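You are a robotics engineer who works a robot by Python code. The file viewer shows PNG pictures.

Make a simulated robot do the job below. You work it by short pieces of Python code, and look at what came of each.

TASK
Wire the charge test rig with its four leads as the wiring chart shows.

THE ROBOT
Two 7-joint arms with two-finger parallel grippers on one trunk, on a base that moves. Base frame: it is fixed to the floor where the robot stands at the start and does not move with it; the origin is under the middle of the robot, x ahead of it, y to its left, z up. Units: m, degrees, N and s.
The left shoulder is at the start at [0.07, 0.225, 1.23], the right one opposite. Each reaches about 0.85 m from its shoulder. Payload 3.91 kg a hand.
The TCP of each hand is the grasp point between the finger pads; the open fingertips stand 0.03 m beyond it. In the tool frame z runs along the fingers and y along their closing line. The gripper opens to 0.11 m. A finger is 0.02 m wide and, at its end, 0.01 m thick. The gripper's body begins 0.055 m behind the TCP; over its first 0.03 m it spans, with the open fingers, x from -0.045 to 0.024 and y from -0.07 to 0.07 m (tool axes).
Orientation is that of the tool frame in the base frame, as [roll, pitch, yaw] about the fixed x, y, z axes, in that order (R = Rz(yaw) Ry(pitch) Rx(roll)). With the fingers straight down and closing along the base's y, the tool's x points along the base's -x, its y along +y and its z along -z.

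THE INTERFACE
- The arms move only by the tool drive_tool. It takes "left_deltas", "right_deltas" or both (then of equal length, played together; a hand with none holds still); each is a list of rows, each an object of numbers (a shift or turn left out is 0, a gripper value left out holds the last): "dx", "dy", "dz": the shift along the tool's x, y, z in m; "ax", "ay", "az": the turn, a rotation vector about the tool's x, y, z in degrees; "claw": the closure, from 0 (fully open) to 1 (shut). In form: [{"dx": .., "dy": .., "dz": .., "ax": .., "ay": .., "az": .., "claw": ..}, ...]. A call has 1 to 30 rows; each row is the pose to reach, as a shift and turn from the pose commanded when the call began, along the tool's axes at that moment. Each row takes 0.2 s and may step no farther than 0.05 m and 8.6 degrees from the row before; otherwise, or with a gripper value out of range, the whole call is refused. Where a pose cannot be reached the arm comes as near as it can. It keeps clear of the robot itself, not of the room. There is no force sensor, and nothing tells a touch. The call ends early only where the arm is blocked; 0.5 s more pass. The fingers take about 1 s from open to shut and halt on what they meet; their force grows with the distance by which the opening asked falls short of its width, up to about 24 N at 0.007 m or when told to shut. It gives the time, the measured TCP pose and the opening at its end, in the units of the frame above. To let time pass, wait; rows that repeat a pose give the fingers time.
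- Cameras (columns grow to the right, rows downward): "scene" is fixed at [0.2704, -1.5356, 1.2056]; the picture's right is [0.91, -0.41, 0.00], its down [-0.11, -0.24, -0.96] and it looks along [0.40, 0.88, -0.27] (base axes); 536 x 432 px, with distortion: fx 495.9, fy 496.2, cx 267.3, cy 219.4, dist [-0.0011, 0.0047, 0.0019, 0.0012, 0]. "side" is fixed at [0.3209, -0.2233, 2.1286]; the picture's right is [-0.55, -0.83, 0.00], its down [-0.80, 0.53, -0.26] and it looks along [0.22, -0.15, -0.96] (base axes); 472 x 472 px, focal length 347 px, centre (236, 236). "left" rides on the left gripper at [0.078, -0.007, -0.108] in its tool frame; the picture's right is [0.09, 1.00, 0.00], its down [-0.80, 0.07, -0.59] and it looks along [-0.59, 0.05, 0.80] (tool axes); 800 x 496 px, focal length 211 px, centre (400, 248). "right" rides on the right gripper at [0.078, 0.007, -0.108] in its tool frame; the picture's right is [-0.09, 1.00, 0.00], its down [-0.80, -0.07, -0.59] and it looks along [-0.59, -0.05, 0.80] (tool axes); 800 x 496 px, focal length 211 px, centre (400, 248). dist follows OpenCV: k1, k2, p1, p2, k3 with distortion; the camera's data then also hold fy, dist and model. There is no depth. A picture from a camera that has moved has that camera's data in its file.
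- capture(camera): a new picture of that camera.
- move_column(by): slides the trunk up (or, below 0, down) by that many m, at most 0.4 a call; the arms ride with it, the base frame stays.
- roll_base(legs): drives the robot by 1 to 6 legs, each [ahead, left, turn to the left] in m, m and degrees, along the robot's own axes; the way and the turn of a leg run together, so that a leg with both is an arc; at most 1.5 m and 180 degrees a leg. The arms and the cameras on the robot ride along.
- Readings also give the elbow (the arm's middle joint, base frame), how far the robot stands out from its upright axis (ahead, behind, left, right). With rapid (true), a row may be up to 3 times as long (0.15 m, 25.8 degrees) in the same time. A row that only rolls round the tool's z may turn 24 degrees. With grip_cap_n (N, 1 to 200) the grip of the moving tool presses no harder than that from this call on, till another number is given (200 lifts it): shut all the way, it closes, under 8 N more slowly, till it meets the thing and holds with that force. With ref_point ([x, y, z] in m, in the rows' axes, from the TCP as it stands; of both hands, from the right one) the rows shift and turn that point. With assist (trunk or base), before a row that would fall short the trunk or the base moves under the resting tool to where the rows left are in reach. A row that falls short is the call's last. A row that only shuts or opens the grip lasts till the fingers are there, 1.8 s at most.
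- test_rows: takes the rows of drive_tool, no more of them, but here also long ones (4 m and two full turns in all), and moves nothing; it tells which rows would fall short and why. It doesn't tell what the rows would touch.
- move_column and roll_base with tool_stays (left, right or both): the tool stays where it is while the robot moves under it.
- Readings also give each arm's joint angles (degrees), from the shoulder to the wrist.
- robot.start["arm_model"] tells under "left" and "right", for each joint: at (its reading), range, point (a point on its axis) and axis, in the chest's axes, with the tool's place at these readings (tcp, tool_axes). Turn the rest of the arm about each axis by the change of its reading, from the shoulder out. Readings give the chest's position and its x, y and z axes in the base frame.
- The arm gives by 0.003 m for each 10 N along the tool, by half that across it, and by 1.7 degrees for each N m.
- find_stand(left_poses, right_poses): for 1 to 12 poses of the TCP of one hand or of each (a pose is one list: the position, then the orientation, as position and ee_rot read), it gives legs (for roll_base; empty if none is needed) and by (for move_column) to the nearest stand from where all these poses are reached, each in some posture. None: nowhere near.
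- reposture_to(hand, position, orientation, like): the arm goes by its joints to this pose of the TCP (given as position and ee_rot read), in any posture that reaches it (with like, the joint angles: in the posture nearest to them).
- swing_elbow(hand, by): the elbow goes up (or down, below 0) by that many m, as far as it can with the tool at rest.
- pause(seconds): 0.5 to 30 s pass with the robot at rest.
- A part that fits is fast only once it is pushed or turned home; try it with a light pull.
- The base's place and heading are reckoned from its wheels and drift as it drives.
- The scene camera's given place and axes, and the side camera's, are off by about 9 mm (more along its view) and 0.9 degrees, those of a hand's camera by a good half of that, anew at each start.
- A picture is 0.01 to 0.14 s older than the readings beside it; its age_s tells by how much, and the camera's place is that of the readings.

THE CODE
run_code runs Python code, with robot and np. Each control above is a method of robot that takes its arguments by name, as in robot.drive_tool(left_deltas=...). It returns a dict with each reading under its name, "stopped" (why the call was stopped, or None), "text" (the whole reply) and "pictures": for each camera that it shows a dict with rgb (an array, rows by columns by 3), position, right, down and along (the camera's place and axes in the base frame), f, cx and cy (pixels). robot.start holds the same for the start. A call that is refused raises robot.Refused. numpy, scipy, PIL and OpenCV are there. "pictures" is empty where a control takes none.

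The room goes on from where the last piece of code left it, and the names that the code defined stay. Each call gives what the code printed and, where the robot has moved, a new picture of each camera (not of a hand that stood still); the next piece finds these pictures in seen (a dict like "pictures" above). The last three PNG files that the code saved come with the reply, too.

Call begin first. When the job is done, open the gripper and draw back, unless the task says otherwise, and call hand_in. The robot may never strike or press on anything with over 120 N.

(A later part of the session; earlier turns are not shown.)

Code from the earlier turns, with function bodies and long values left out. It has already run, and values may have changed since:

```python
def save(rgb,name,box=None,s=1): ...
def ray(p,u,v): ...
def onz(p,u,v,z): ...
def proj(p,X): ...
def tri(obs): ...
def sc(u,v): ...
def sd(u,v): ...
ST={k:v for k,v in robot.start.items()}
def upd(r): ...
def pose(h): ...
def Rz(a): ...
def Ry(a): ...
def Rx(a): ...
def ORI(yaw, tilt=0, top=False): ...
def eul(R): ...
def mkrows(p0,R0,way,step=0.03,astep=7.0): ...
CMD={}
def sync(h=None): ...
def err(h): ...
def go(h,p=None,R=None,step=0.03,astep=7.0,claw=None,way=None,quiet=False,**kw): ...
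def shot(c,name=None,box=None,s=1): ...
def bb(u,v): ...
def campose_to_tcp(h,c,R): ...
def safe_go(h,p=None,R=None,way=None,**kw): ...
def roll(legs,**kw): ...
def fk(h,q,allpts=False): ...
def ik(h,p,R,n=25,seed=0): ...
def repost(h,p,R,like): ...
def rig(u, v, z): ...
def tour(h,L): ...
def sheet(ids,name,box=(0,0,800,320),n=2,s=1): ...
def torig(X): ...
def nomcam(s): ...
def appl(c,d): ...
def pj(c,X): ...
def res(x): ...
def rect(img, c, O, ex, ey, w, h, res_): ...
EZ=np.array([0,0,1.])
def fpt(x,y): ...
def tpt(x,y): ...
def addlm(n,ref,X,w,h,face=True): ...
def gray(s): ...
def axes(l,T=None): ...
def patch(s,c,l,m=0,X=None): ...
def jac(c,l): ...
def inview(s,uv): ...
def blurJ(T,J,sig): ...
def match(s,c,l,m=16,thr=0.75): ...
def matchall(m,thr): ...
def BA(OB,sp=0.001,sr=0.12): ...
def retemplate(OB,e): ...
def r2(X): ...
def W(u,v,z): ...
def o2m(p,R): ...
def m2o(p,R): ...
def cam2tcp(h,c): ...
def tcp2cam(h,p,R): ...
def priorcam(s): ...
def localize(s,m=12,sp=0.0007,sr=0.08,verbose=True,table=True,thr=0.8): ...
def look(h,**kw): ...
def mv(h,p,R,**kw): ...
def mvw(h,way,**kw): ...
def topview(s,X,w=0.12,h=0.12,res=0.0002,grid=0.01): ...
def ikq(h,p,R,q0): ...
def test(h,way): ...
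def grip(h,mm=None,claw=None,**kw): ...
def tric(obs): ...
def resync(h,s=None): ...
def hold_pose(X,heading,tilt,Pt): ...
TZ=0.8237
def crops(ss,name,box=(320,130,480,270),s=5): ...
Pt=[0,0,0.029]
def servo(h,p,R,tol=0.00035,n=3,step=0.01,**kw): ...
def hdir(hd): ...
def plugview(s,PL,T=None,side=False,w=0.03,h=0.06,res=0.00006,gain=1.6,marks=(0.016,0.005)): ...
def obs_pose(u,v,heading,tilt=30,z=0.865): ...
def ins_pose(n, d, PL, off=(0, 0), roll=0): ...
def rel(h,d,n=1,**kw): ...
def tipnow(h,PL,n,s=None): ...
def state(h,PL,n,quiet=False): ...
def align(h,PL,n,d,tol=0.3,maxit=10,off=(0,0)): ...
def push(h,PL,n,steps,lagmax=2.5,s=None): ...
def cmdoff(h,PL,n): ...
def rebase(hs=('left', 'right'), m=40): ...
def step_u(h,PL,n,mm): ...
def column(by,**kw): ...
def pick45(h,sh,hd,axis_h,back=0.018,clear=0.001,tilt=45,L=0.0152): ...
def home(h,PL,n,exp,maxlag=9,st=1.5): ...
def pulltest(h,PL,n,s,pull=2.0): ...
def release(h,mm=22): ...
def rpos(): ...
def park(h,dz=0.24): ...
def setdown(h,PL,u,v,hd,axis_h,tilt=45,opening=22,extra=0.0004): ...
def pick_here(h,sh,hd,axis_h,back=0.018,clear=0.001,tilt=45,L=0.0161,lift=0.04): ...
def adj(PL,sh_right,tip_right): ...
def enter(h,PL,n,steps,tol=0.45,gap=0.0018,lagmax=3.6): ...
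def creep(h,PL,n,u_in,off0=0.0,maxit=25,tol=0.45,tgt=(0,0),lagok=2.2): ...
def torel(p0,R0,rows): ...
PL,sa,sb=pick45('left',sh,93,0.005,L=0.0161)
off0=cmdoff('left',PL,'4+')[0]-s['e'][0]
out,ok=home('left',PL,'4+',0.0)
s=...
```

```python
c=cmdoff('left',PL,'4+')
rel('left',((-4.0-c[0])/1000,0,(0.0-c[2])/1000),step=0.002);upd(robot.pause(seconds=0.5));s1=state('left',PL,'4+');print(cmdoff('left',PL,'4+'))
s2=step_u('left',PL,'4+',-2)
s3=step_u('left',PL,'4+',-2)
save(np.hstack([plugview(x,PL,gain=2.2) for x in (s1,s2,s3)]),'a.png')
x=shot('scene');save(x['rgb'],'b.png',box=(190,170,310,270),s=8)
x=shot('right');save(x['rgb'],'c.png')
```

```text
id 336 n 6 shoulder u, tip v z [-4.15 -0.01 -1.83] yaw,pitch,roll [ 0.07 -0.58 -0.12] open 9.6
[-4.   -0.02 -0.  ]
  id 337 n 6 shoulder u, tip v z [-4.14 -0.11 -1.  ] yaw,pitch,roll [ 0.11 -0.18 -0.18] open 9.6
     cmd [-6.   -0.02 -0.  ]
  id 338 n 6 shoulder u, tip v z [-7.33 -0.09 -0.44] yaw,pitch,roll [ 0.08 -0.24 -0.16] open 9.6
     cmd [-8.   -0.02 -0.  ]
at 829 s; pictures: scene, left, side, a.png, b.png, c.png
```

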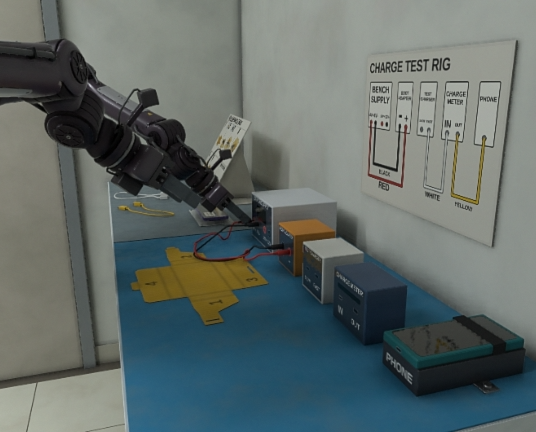

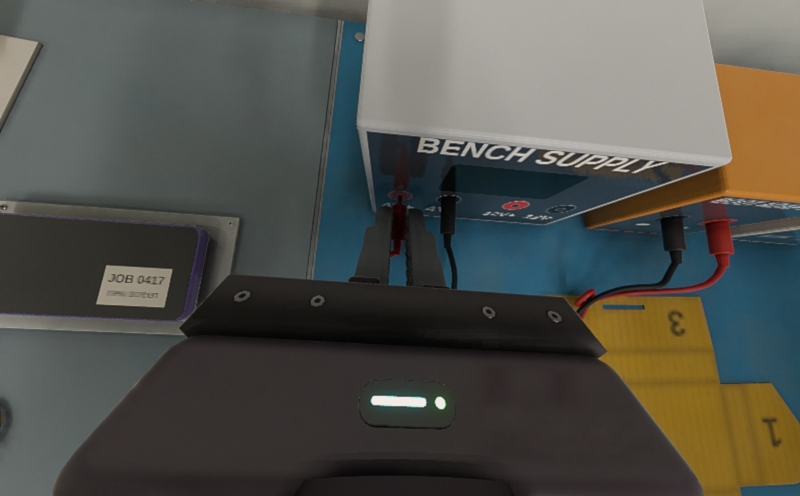

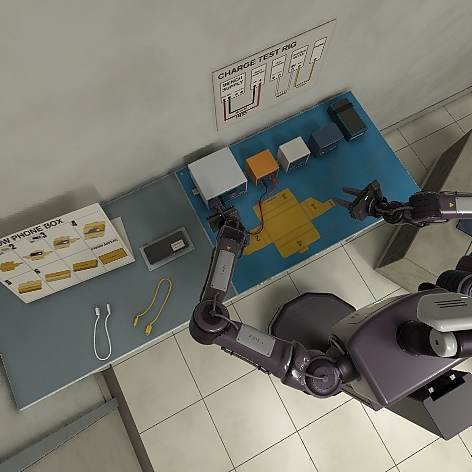

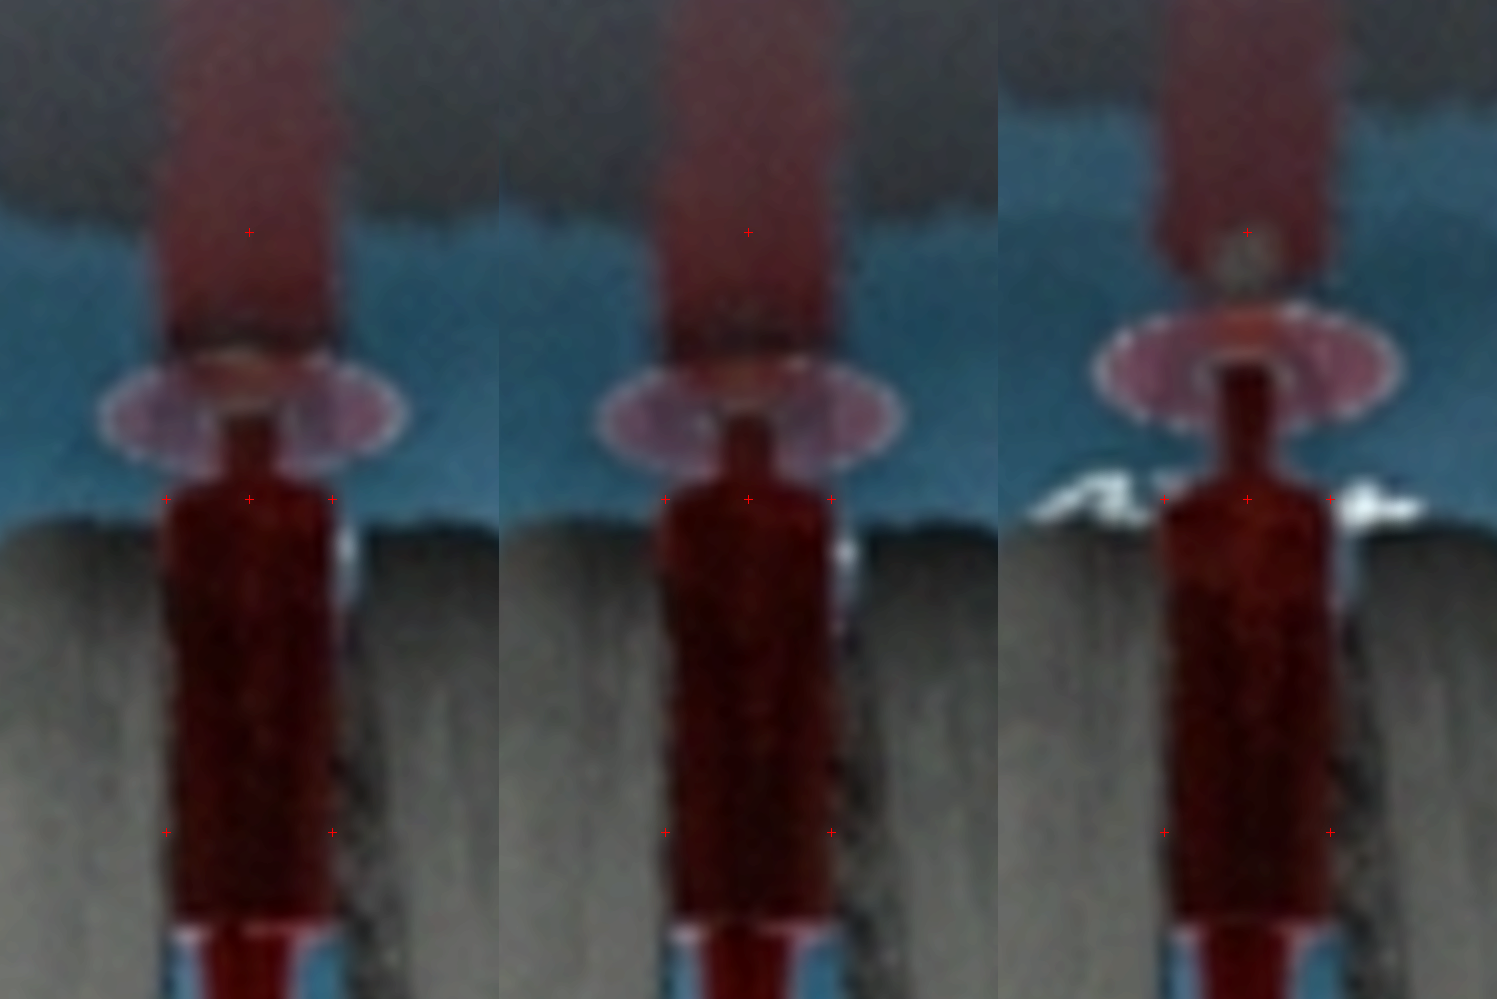

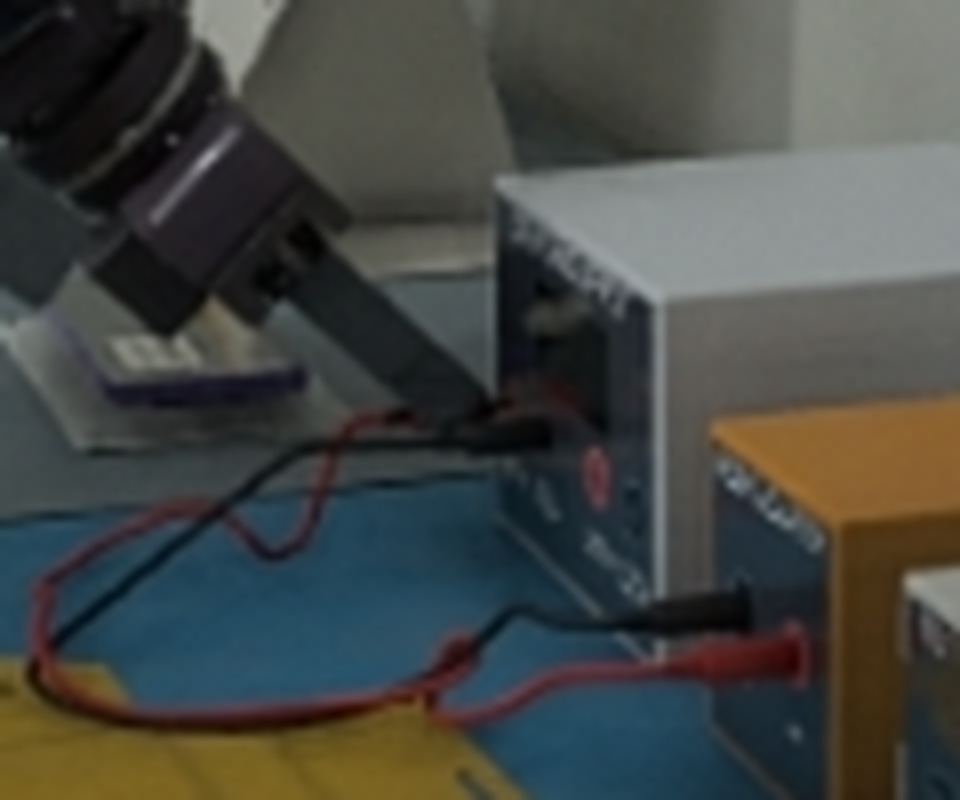

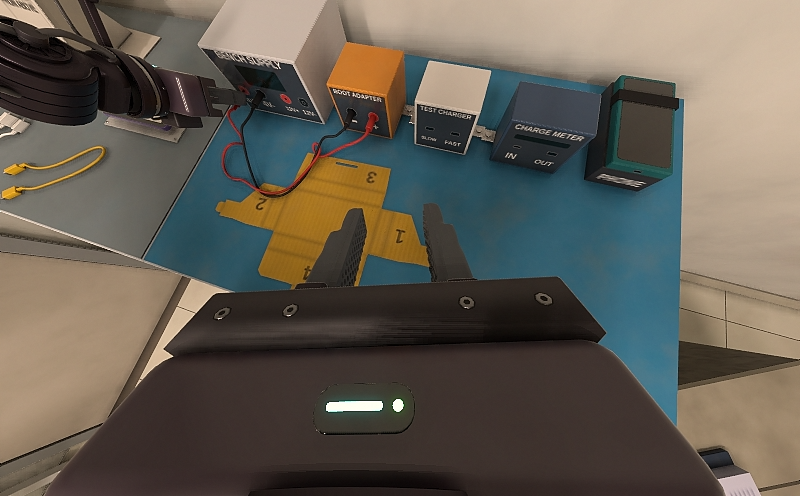

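```python
rel('left',(0,0,0.001),step=0.001);upd(robot.pause(seconds=0.5));s=state('left',PL,'4+');print(cmdoff('left',PL,'4+'))
out=[]
for k in range(12):
    dz=np.clip((0.2-s['e'][2])*0.6,-0.5,0.5)
    rel('left',(0.0014,0,dz/1000),step=0.002);upd(robot.pause(seconds=0.5));s=state('left',PL,'4+');c=cmdoff('left',PL,'4+');print('    ',c);out.append(s)
    if c[0]-s['e'][0]>8.5 or s['e'][0]>-0.8: break
save(plugview(s,PL,gain=2.2),'a.png')
```

```text
id 341 n 6 shoulder u, tip v z [-7.28 -0.12 -0.47] yaw,pitch,roll [ 0.1  -0.33 -0.11] open 9.6
[-8.   -0.02  1.  ]
  id 342 n 6 shoulder u, tip v z [-7.28 -0.15 -0.49] yaw,pitch,roll [-0.07 -0.39 -0.24] open 9.6
     [-6.6  -0.02  1.4 ]
  id 343 n 6 shoulder u, tip v z [-6.7  -0.19 -0.55] yaw,pitch,roll [-0.1  -0.75 -0.2 ] open 9.6
     [-5.2  -0.02  1.81]
  id 344 n 6 shoulder u, tip v z [-6.58 -0.11 -0.53] yaw,pitch,roll [-0.18 -0.84 -0.19] open 9.6
     [-3.8  -0.02  2.26]
  id 345 n 6 shoulder u, tip v z [-5.6  -0.12 -0.5 ] yaw,pitch,roll [-0.17 -1.09 -0.13] open 9.6
     [-2.4  -0.02  2.69]
  id 346 n 6 shoulder u, tip v z [-5.01 -0.05 -0.36] yaw,pitch,roll [-0.15 -1.14 -0.08] open 9.6
     [-1.   -0.02  3.11]
  id 347 n 5 shoulder u, tip v z [-4.4  -0.17 -0.51] yaw,pitch,roll [-0.26 -1.3  -0.18] open 9.6
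     [ 0.4  -0.02  3.45]
  id 348 n 4 shoulder u, tip v z [-4.17  0.05 -0.12] yaw,pitch,roll [-0.25 -1.4  -0.06] open 9.6
     [ 1.8  -0.02  3.87]
  id 349 n 4 shoulder u, tip v z [-1.3   0.01 -0.1 ] yaw,pitch,roll [-0.21 -1.09 -0.08] open 9.6
     [ 3.2  -0.02  4.07]
  id 350 n 4 shoulder u, tip v z [0.13 0.08 0.01] yaw,pitch,roll [-0.24 -1.1  -0.08] open 9.6
     [ 4.6  -0.02  4.24]
at 839 s; pictures: scene, left, side, a.png
```

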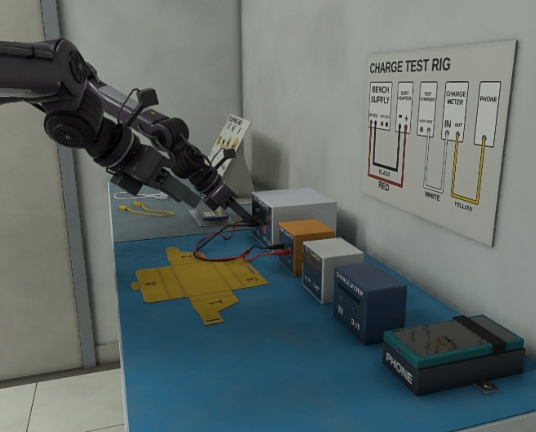

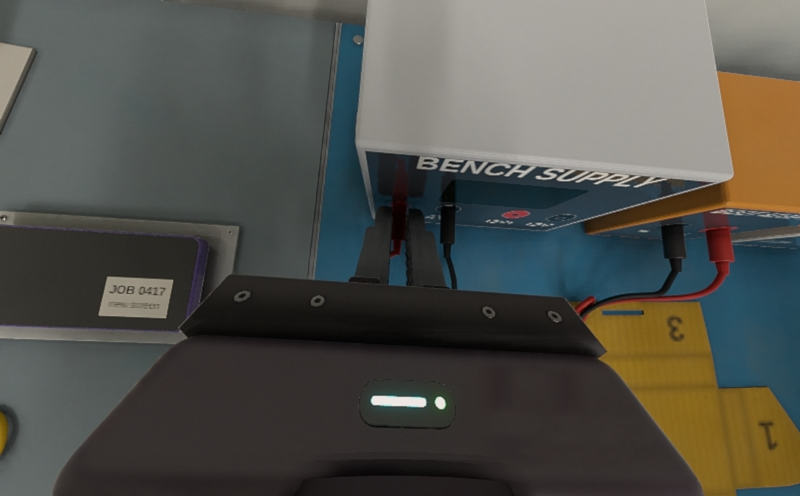

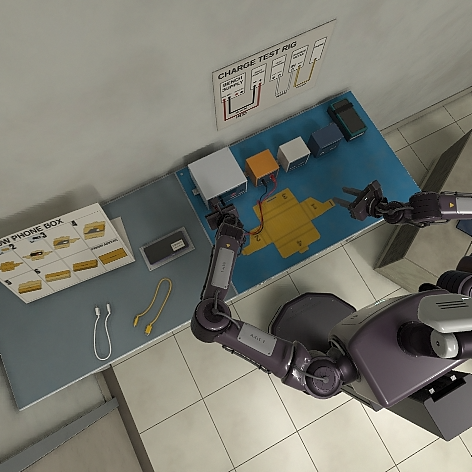

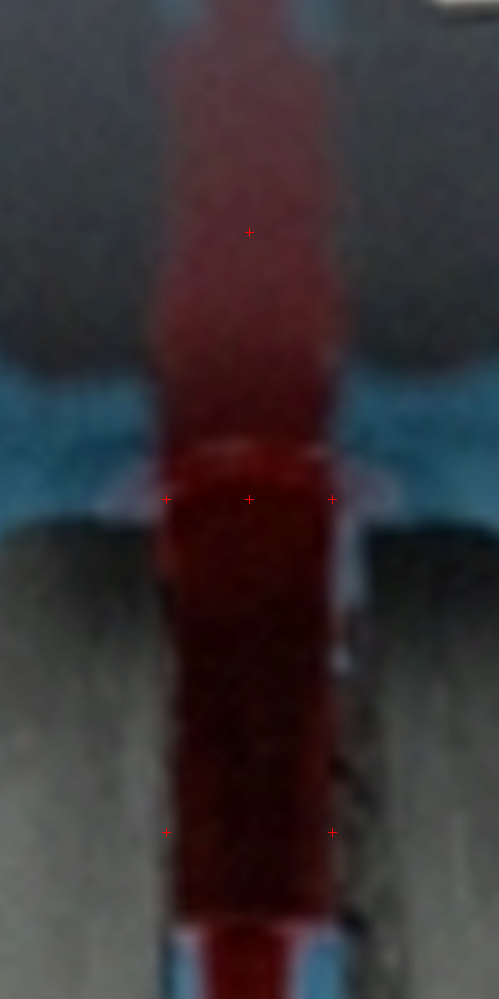

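```python
rel('left',(0.0015,0,0.0005),step=0.002);upd(robot.pause(seconds=0.5));s=state('left',PL,'4+')
c=cmdoff('left',PL,'4+');rel('left',((s['e'][0]+0.5-c[0])/1000,0,(0.3-c[2])/1000),step=0.002);upd(robot.pause(seconds=0.5));s=state('left',PL,'4+')
pulltest('left',PL,'4+',s)
s=release('left',20)
save(s['rgb'],'a.png',box=(300,80,560,280),s=4)
```

```text
id 351 n 4 shoulder u, tip v z [ 0.24 -0.09 -0.21] yaw,pitch,roll [-0.3  -1.41 -0.18] open 9.6
  id 352 n 4 shoulder u, tip v z [ 0.26 -0.06  0.01] yaw,pitch,roll [-0.04 -0.44 -0.18] open 9.6
  id 353 n 4 shoulder u, tip v z [0.26 0.01 0.12] yaw,pitch,roll [-0.03 -0.26 -0.17] open 9.6
     cmd [ 0.26 -0.02  0.3 ]
  id 354 n 4 shoulder u, tip v z [ 0.17 -0.02  0.11] yaw,pitch,roll [ 0.   -0.07 -0.2 ] open 9.6
     cmd [-1.74 -0.02  0.3 ]
  id 355 n 4 shoulder u, tip v z [ 0.15 -0.01  0.1 ] yaw,pitch,roll [-0.   -0.26 -0.15] open 9.6
     cmd [ 0.76 -0.02  0.3 ]
moved under pull -0.09 final -0.11
grip left 20.7 None
loc 356 left n 4 med 0.05 d [-0.4 -1.1  0.3] [0.   0.02 0.02] tcp [-31.6 398.3 890.7]
left [ 0.7138 -0.4119  0.9299] err mm [ 0.2 -1.1 -0.8] deg [ 0.02 -0.03  0.01] open 0.0207 J [101.2, 43.8, -119.1, 91.7, -35.8, -24.8, -48.6]
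loc 357 left n 3 med 0.05 d [-0.4 -0.4 -0.3] [ 0.01 -0.01  0.03] tcp [-43.8 397.8 930.4]
at 847 s; pictures: scene, left, side, a.png
```

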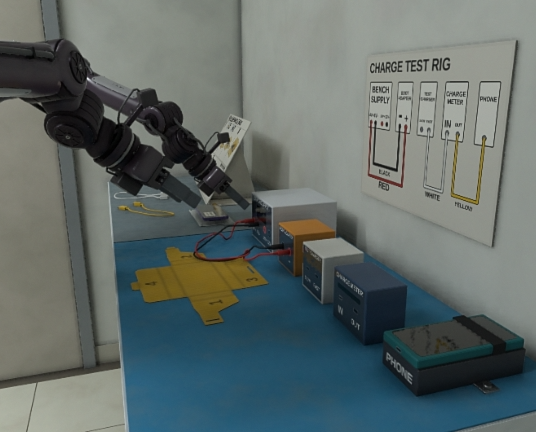

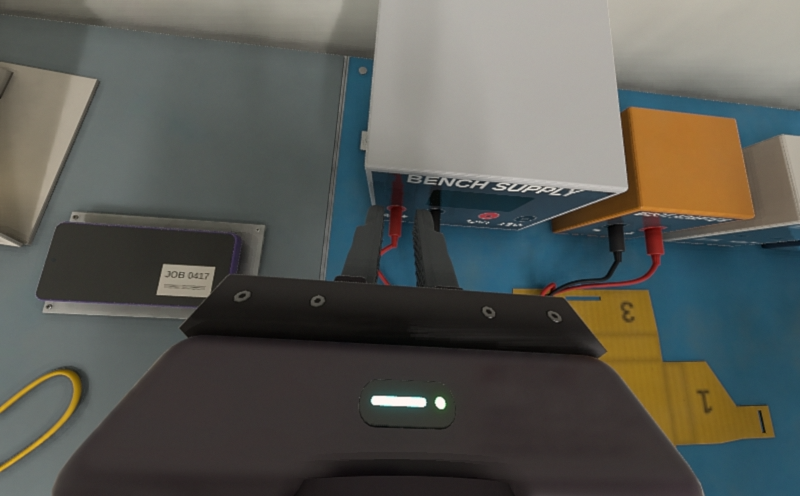

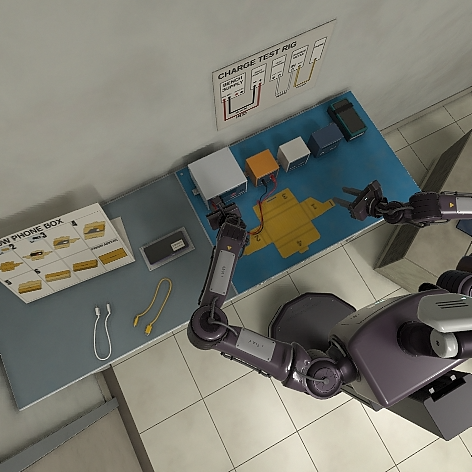

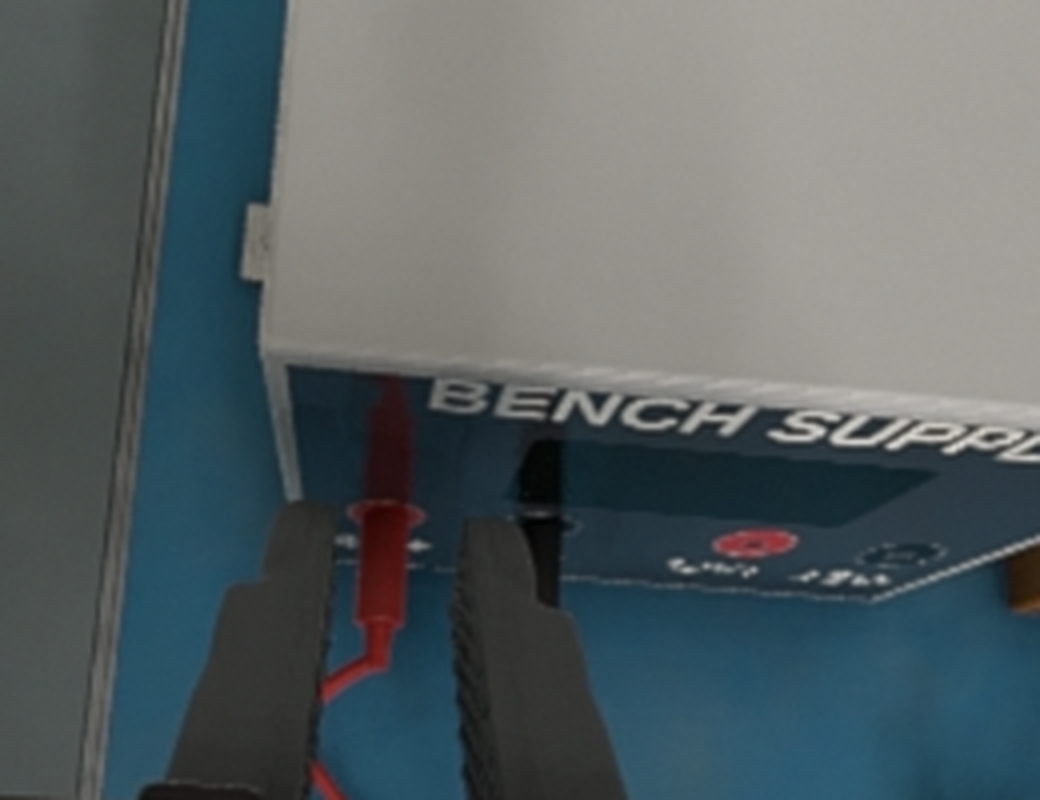

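```python
mv('left',*hold_pose(W(-0.2,0.42,TZ+0.17),0,35,Pt))
print(rpos(),ST['robot x, y, heading'])
roll([[0.0,0.40,0]])
print(rpos())
mv('left',*hold_pose(W(-0.2,0.78,TZ+0.14),0,25,Pt))
mv('right',*hold_pose(W(-0.17,0.25,TZ+0.13),0,45,Pt))
rebase(('right',));rebase(('right',),m=12)
s=look('left')
save(topview(s,W(-0.24,0.85,TZ),0.44,0.30,0.0004),'a.png')
```

```text
left [ 0.5438 -0.3682  1.0141] err mm [-1.1 -1.6 -3.4] deg [ 0.04 -0.31  0.21] open 0.0207 J [119.7, 65.2, -114.0, 127.3, -67.5, -19.3, -31.1]
[-0.7109  0.1746  1.1966] [0.0186, -0.5431, -7.5]
None [0.0729, -0.1544, -7.2] [0.5943, 0.0232, 1.0161] [0.5171, -0.3755, 1.0402]
[-0.7127  0.5675  1.1956]
left [ 0.596  -0.0079  0.9883] err mm [-0.4  2.3 -1.7] deg [-0.13 -0.29  0.01] open 0.0207 J [115.7, 53.7, -113.0, 119.2, -69.7, -10.8, -26.5]
right [ 0.5467 -0.538   0.976 ] err mm [-1.8  0.5  1.8] deg [-0.08 -0.09 -0.42] open 0.0399 J [98.9, 83.7, -104.9, 124.0, -46.2, -29.5, -60.8]
loc 358 right n 22 med 0.05 d [-1.  -0.6 -0.3] [-0.13  0.04 -0.02] tcp [-192.6  250.8  976.6]
rebase yaw 0.02 shift at rig [0.8 0.9 0. ]
loc 359 right n 22 med 0.06 d [-0.  -0.1 -0.4] [-0.13  0.04  0.  ] tcp [-192.6  250.8  976.6]
rebase yaw 0.0 shift at rig [-0. -0.  0.]
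loc 360 left n 4 med 0.13 d [-0.4 -0.   0.2] [ 0.05 -0.05 -0.04] tcp [-213.2  784.2  989. ]
at 854 s; pictures: scene, right, left, side, a.png
```

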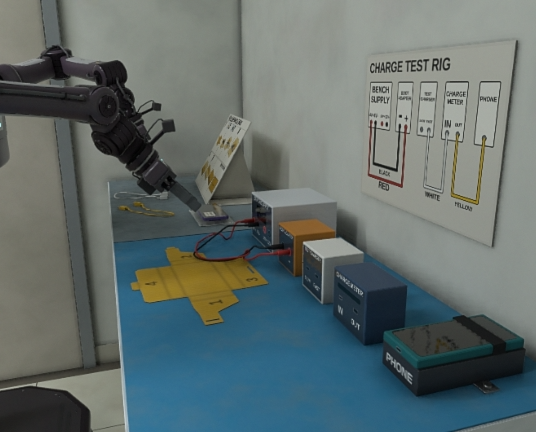

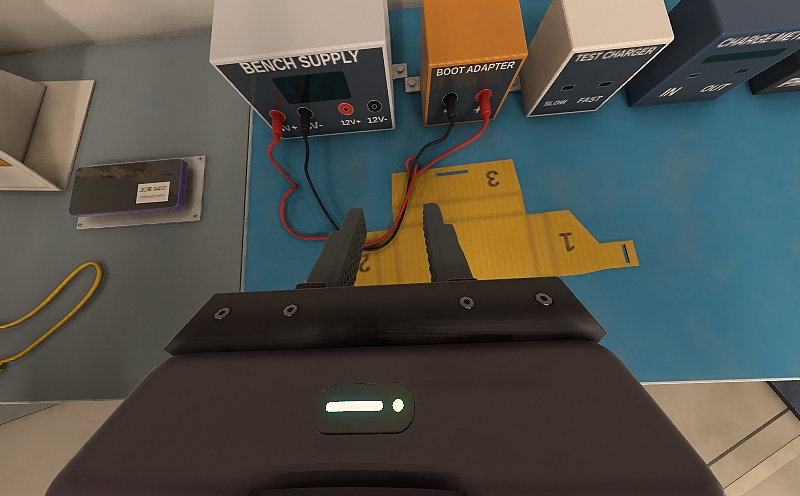

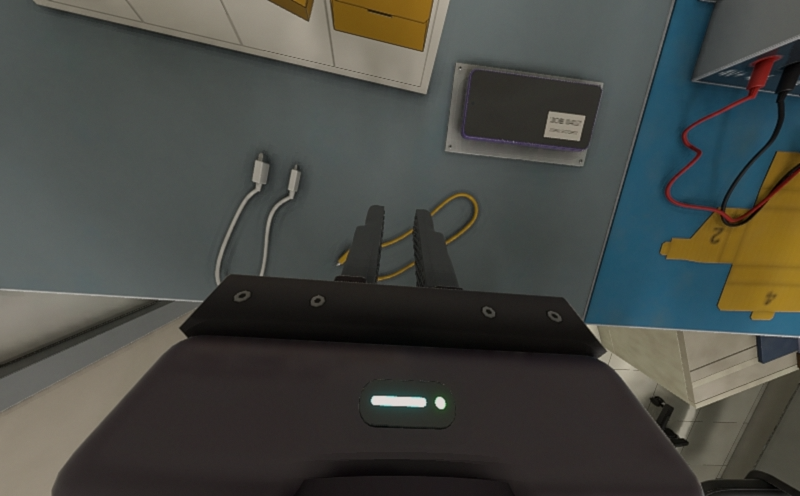

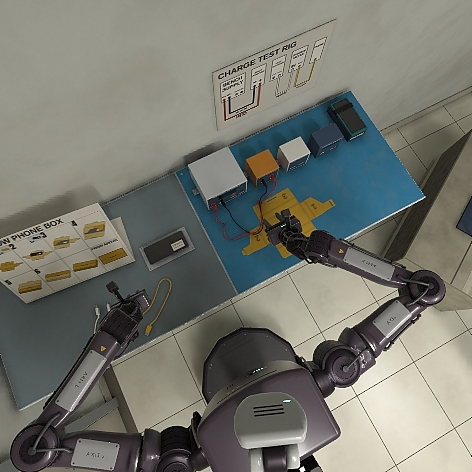

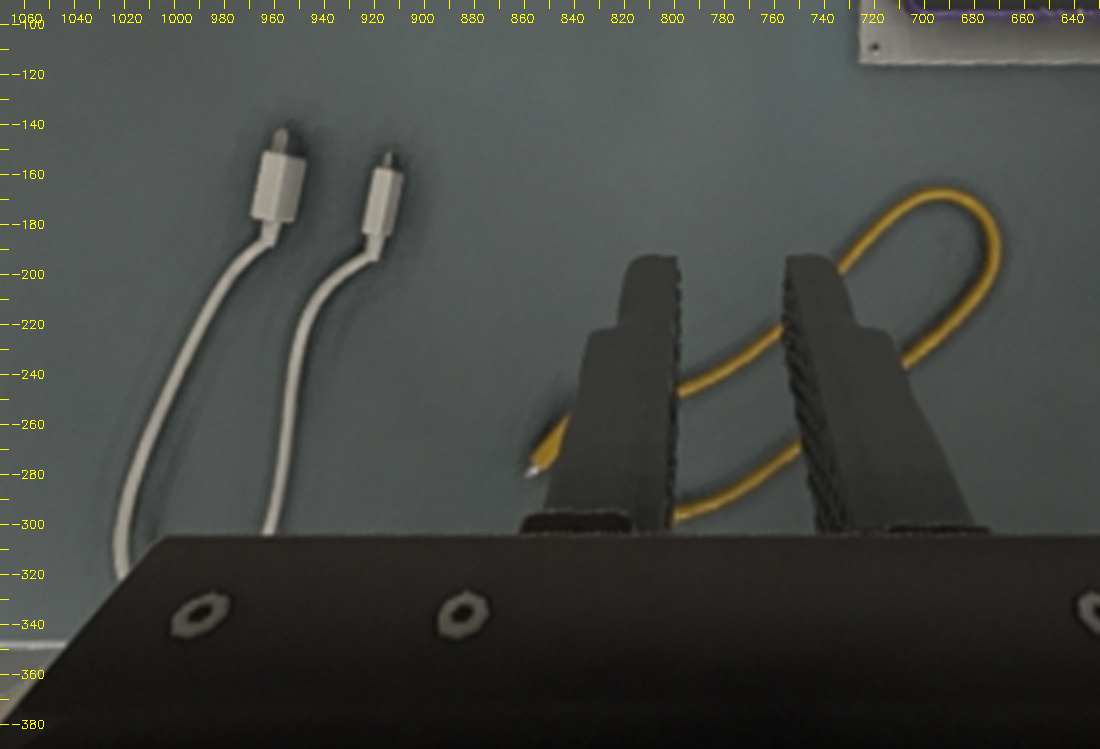

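```python
grip('left',60)
mv('left',*hold_pose(W(-0.215,0.94,TZ+0.035),0,10,Pt));s1=look('left')
mv('left',*hold_pose(W(-0.35,0.81,TZ+0.04),0,10,Pt));s2=look('left')
save(topview(s1,W(-0.165,0.94,TZ+0.008),0.10,0.08,0.0001),'a.png')
save(topview(s2,W(-0.29,0.82,TZ+0.004),0.12,0.12,0.00012),'b.png')
save(topview(s2,W(-0.24,0.85,TZ),0.44,0.30,0.0004),'c.png')
```

```text
grip left 59.5 None
left [0.6093 0.1526 0.8859] err mm [ 0.1  4.  -1.4] deg [-0.    0.   -0.12] open 0.0595 J [107.9, 66.4, -123.1, 99.5, -63.7, -1.0, -58.3]
loc 361 left n 0 med 9.0 d [0. 0. 0.] [0. 0. 0.] tcp [-220.8  944.   885.8]
left [0.46   0.0401 0.8911] err mm [ 1.7  2.7 -1.2] deg [-0.01 -0.1  -0.12] open 0.0595 J [107.4, 66.2, -120.9, 134.2, -70.0, -14.4, -25.7]
loc 362 left n 0 med 9.0 d [0. 0. 0.] [0. 0. 0.] tcp [-354.2  813.   891.5]
at 859 s; pictures: scene, left, side, a.png, b.png, c.png
```

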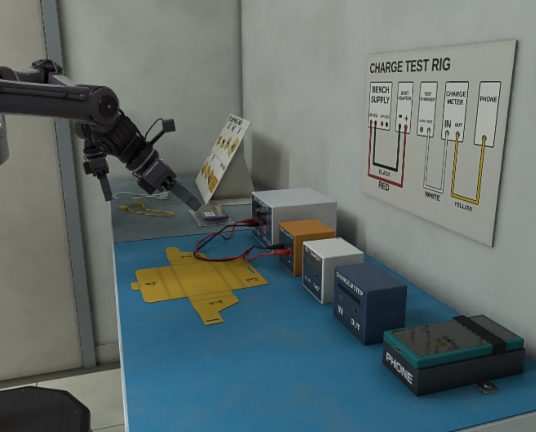

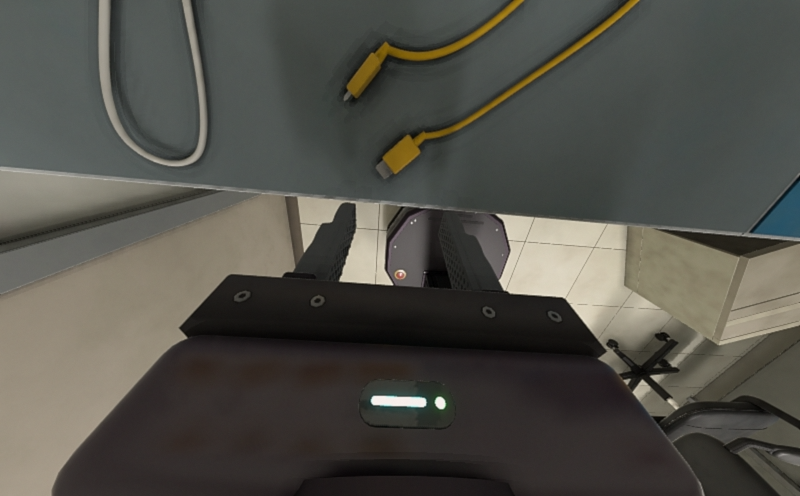

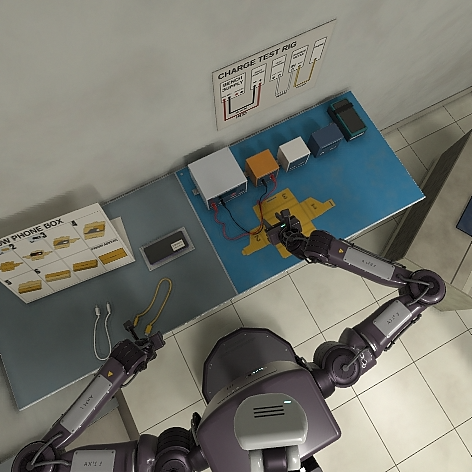

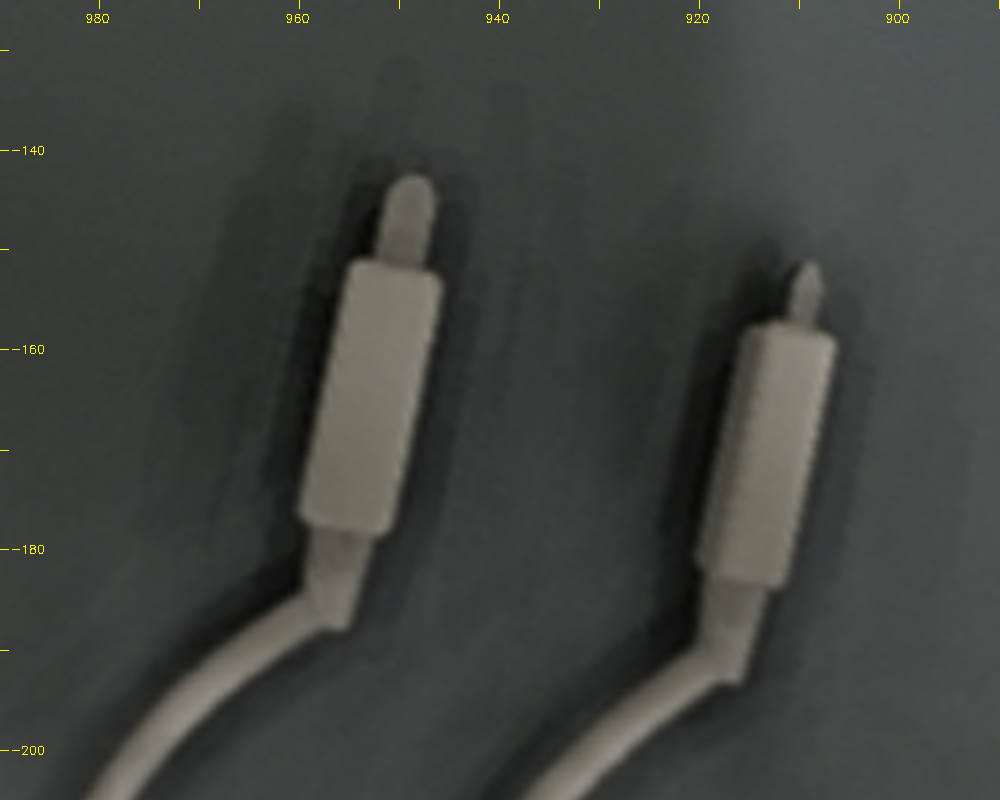

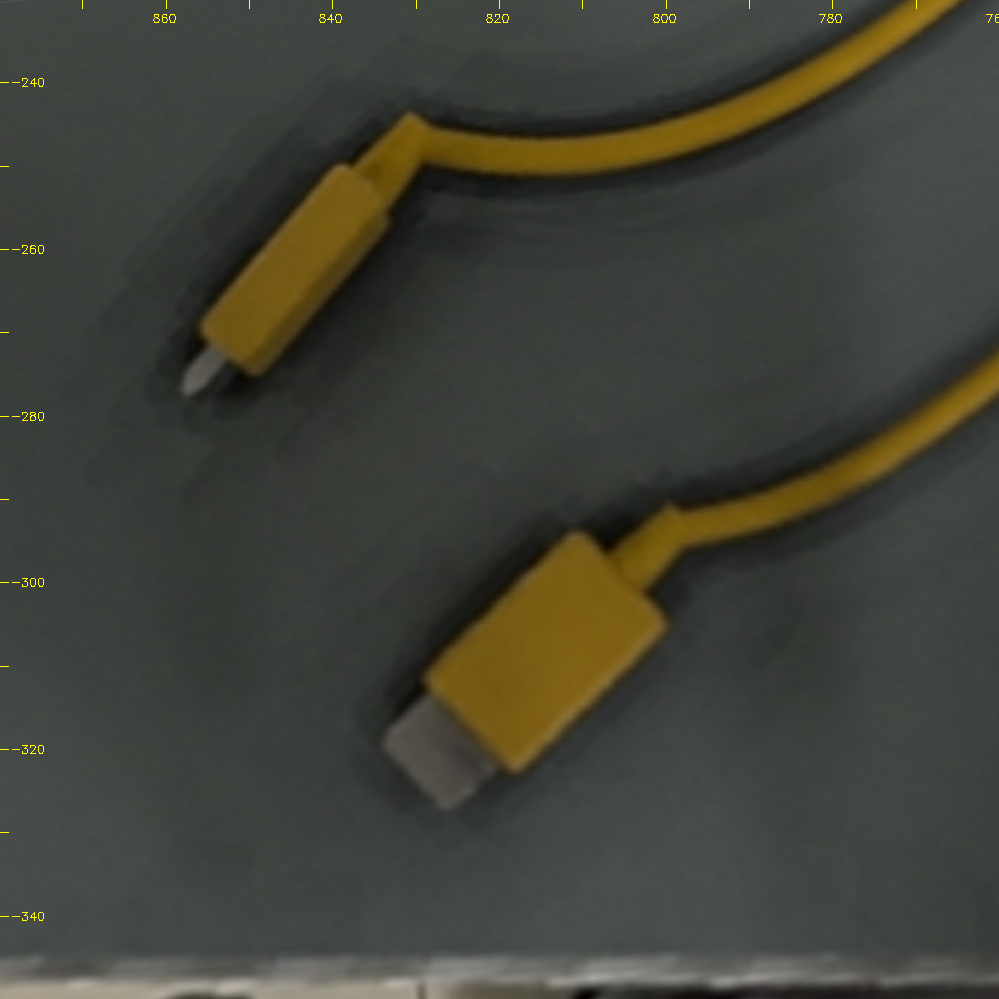

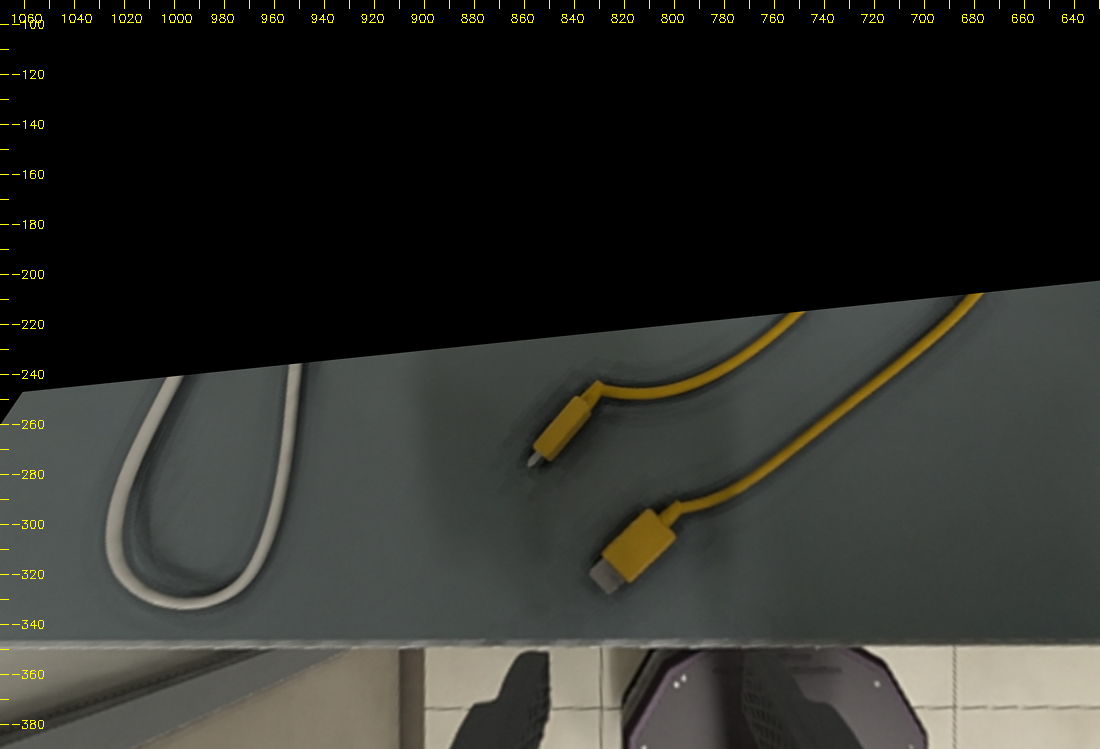

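```python
grip('left',34)
X=W(-0.308,0.8142,TZ);hd=134
way=[hold_pose(W(-0.31,0.81,TZ+0.07),60,0,Pt),hold_pose(X+EZ*0.025,hd,0,Pt)]
print(test('left',[m2o(*w) for w in way+[hold_pose(X+EZ*0.001,hd,0,Pt)]]))
mvw('left',way,step=0.02)
s=servo('left',*way[-1],n=2)
save(topview(s,X+EZ*0.008,0.08,0.08,0.0001),'a.png')
```

```text
grip left 33.6 None
every row is in reach
left [0.5057 0.0367 0.8761] err mm [ 0.2  1.3 -1.6] deg [-0.1  -0.2  -0.02] open 0.0336 J [102.1, 56.7, -116.1, 116.6, -72.5, -1.4, 101.9]
 servo 363 n 0 err uvz [-0.65  2.46 -1.41] [-0.03  0.03 -0.09]
at 865 s; pictures: scene, left, side, a.png
```

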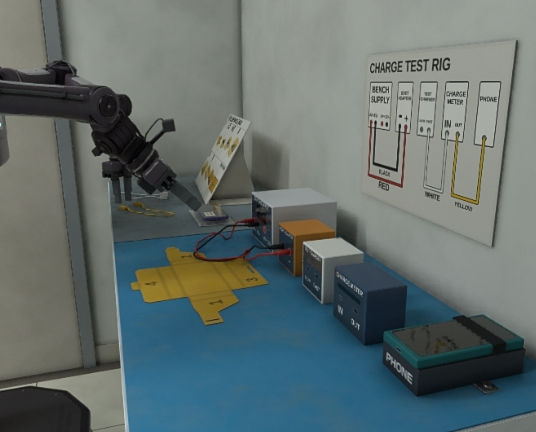

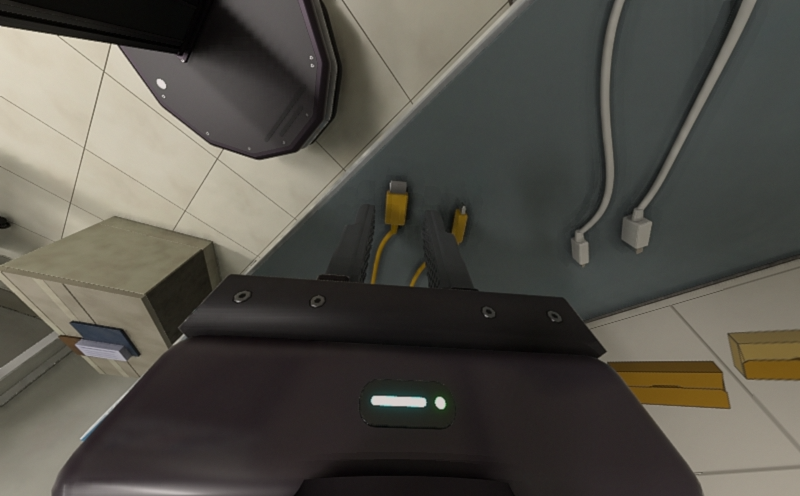

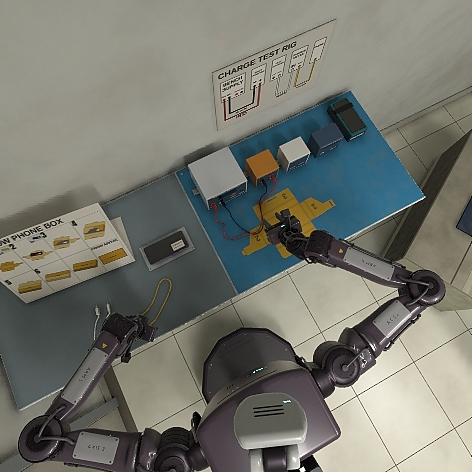

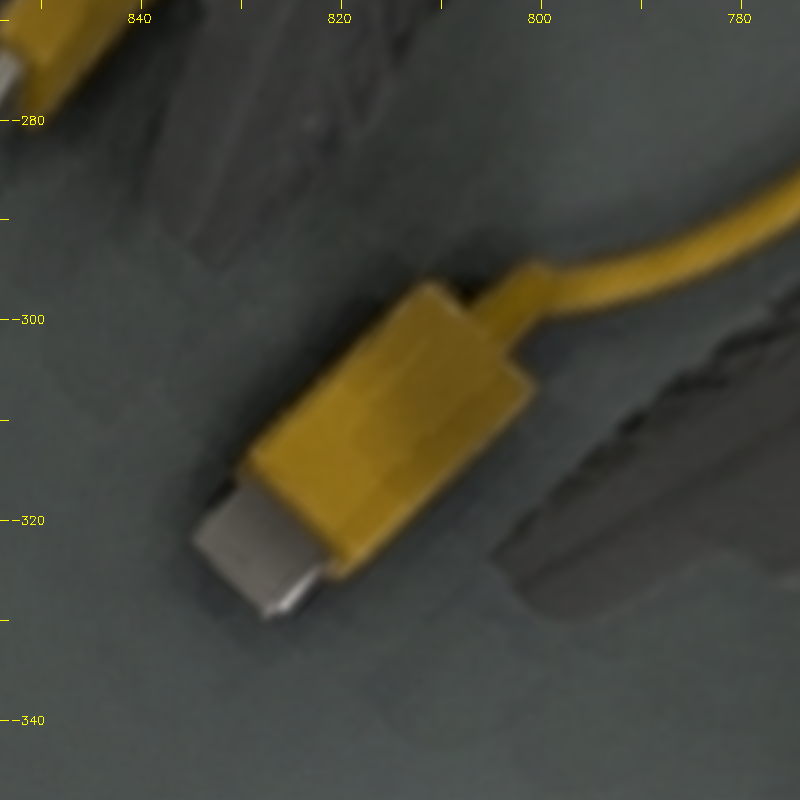

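```python
X=W(-0.3100,0.8145,TZ)
s=servo('left',*hold_pose(X+EZ*0.008,hd,0,Pt),n=1)
s=servo('left',*hold_pose(X+EZ*0.002,hd,0,Pt),n=1)
grip('left',claw=1.0);upd(robot.pause(seconds=0.5));sa=look('left');p,R=sa['T'];CMD['left']=m2o(p,R)
PL=dict(sh=R.T@(X+hdir(hd)*0.0125+EZ*0.004-p),a=R.T@hdir(hd),len=0.009);PL['sh'][1]=0;PL['a'][1]=0;print(PL)
way=[hold_pose(X+EZ*0.05,hd,0,Pt),hold_pose(W(-0.27,0.79,TZ+0.15),110,10,Pt),hold_pose(W(-0.25,0.79,TZ+0.25),90,20,Pt)]
print(test('left',[m2o(*w) for w in way]))
mvw('left',way,step=0.02)
sb=look('left')
save(np.hstack([plugview(x,PL,marks=(0.009,0.008)) for x in (sa,sb)]),'a.png')
```

```text
servo 364 n 0 err uvz [ 0.9  -0.28  0.49] [-0.    0.   -0.22]
 servo 365 n 0 err uvz [-0.05  1.03  0.13] [-0.02 -0.03  0.3 ]
grip left 15.1 None
loc 366 left n 0 med 9.0 d [0. 0. 0.] [0. 0. 0.] tcp [-310.2  815.4  854.7]
{'sh': array([0.0117, 0.    , 0.027 ]), 'a': array([1.    , 0.    , 0.0007]), 'len': 0.009}
every row is in reach
left [ 0.558  -0.0065  1.1022] err mm [-0.5 -0.5  1.2] deg [-0.1   0.01 -0.12] open 0.0151 J [147.0, 16.7, -138.0, 104.2, -76.9, 39.2, 62.2]
loc 367 left n 0 med 9.0 d [0. 0. 0.] [0. 0. 0.] tcp [-251.2  780.7 1101.6]
at 872 s; pictures: scene, left, side, a.png
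```

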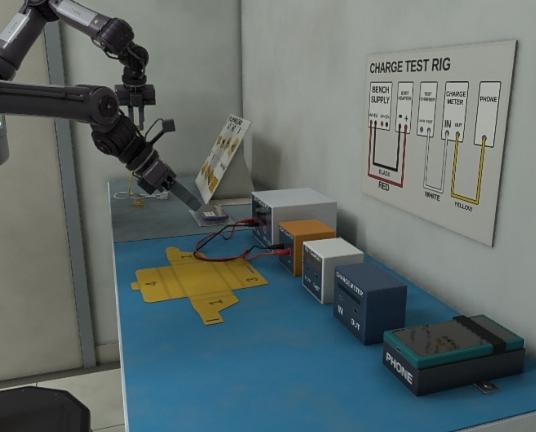

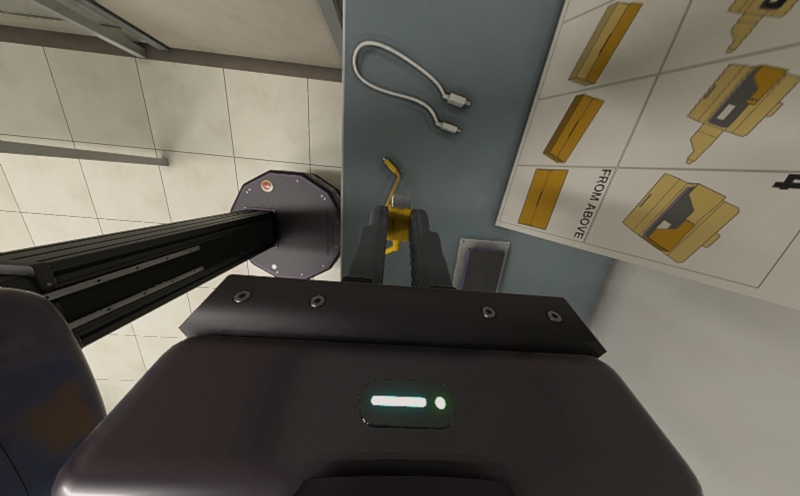

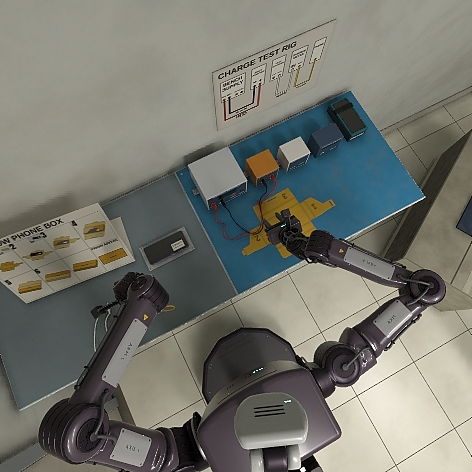

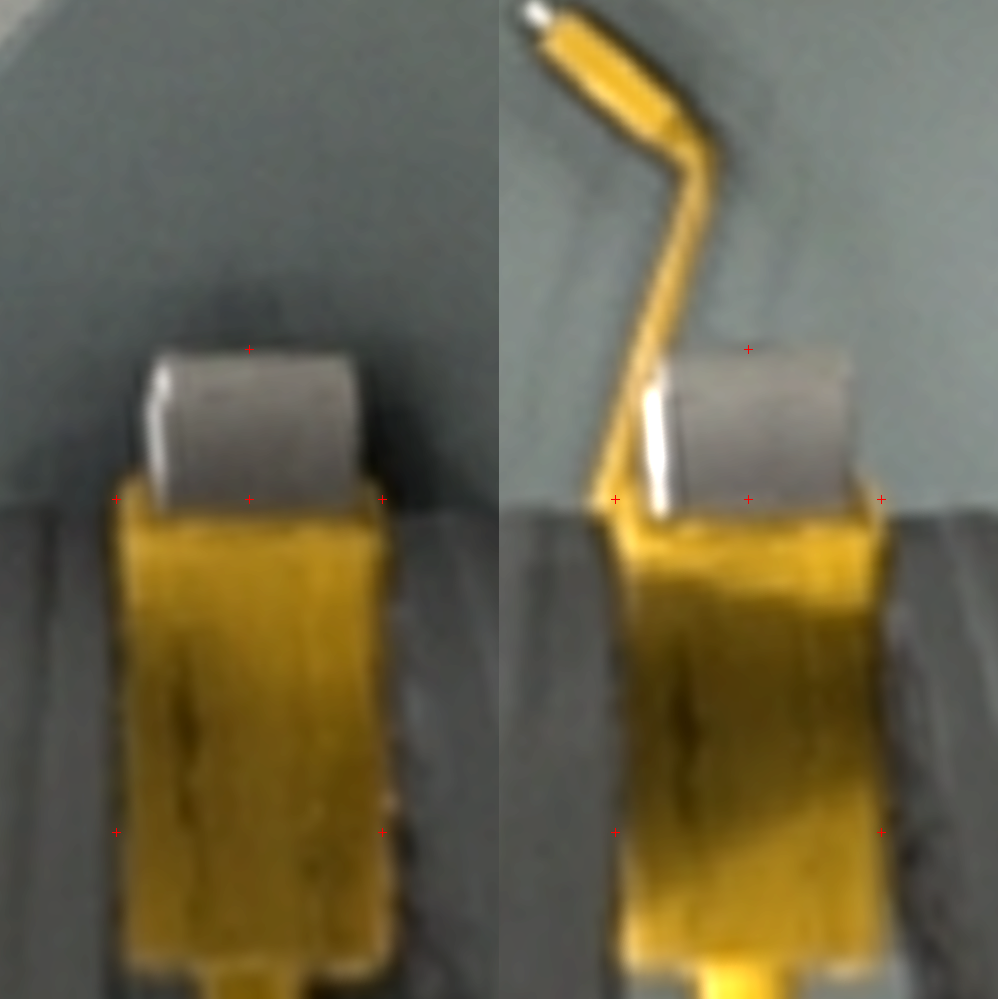

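```python
mv('right',*hold_pose(W(-0.33,0.12,TZ+0.10),20,45,Pt))
column(0.2)
way=[hold_pose(W(-0.23,0.78,TZ+0.45),45,25,Pt),hold_pose(W(-0.22,0.72,TZ+0.45),0,25,Pt)]
print(test('left',[m2o(*w) for w in way]))
mvw('left',way,step=0.015,astep=4)
upd(robot.pause(seconds=2))
x=shot('scene');save(x['rgb'],'a.png',box=(60,0,300,260),s=4)
x=shot('right');save(x['rgb'],'b.png')
```

```text
right [ 0.3683 -0.6556  0.945 ] err mm [-4.1 -1.3  0.8] deg [-0.12 -0.13 -0.46] open 0.0399 J [83.4, 126.2, -101.0, 124.1, -32.2, 11.4, -110.7]
column None [0.0723, -0.1539, 1.3986]
every row is in reach
left [ 0.5697 -0.0674  1.3007] err mm [1.5 0.5 0.7] deg [0.1  0.09 0.22] open 0.0151 J [144.4, 36.5, -124.7, 120.3, -64.8, 12.1, -10.5]
at 889 s; pictures: scene, right, left, side, a.png, b.png
```

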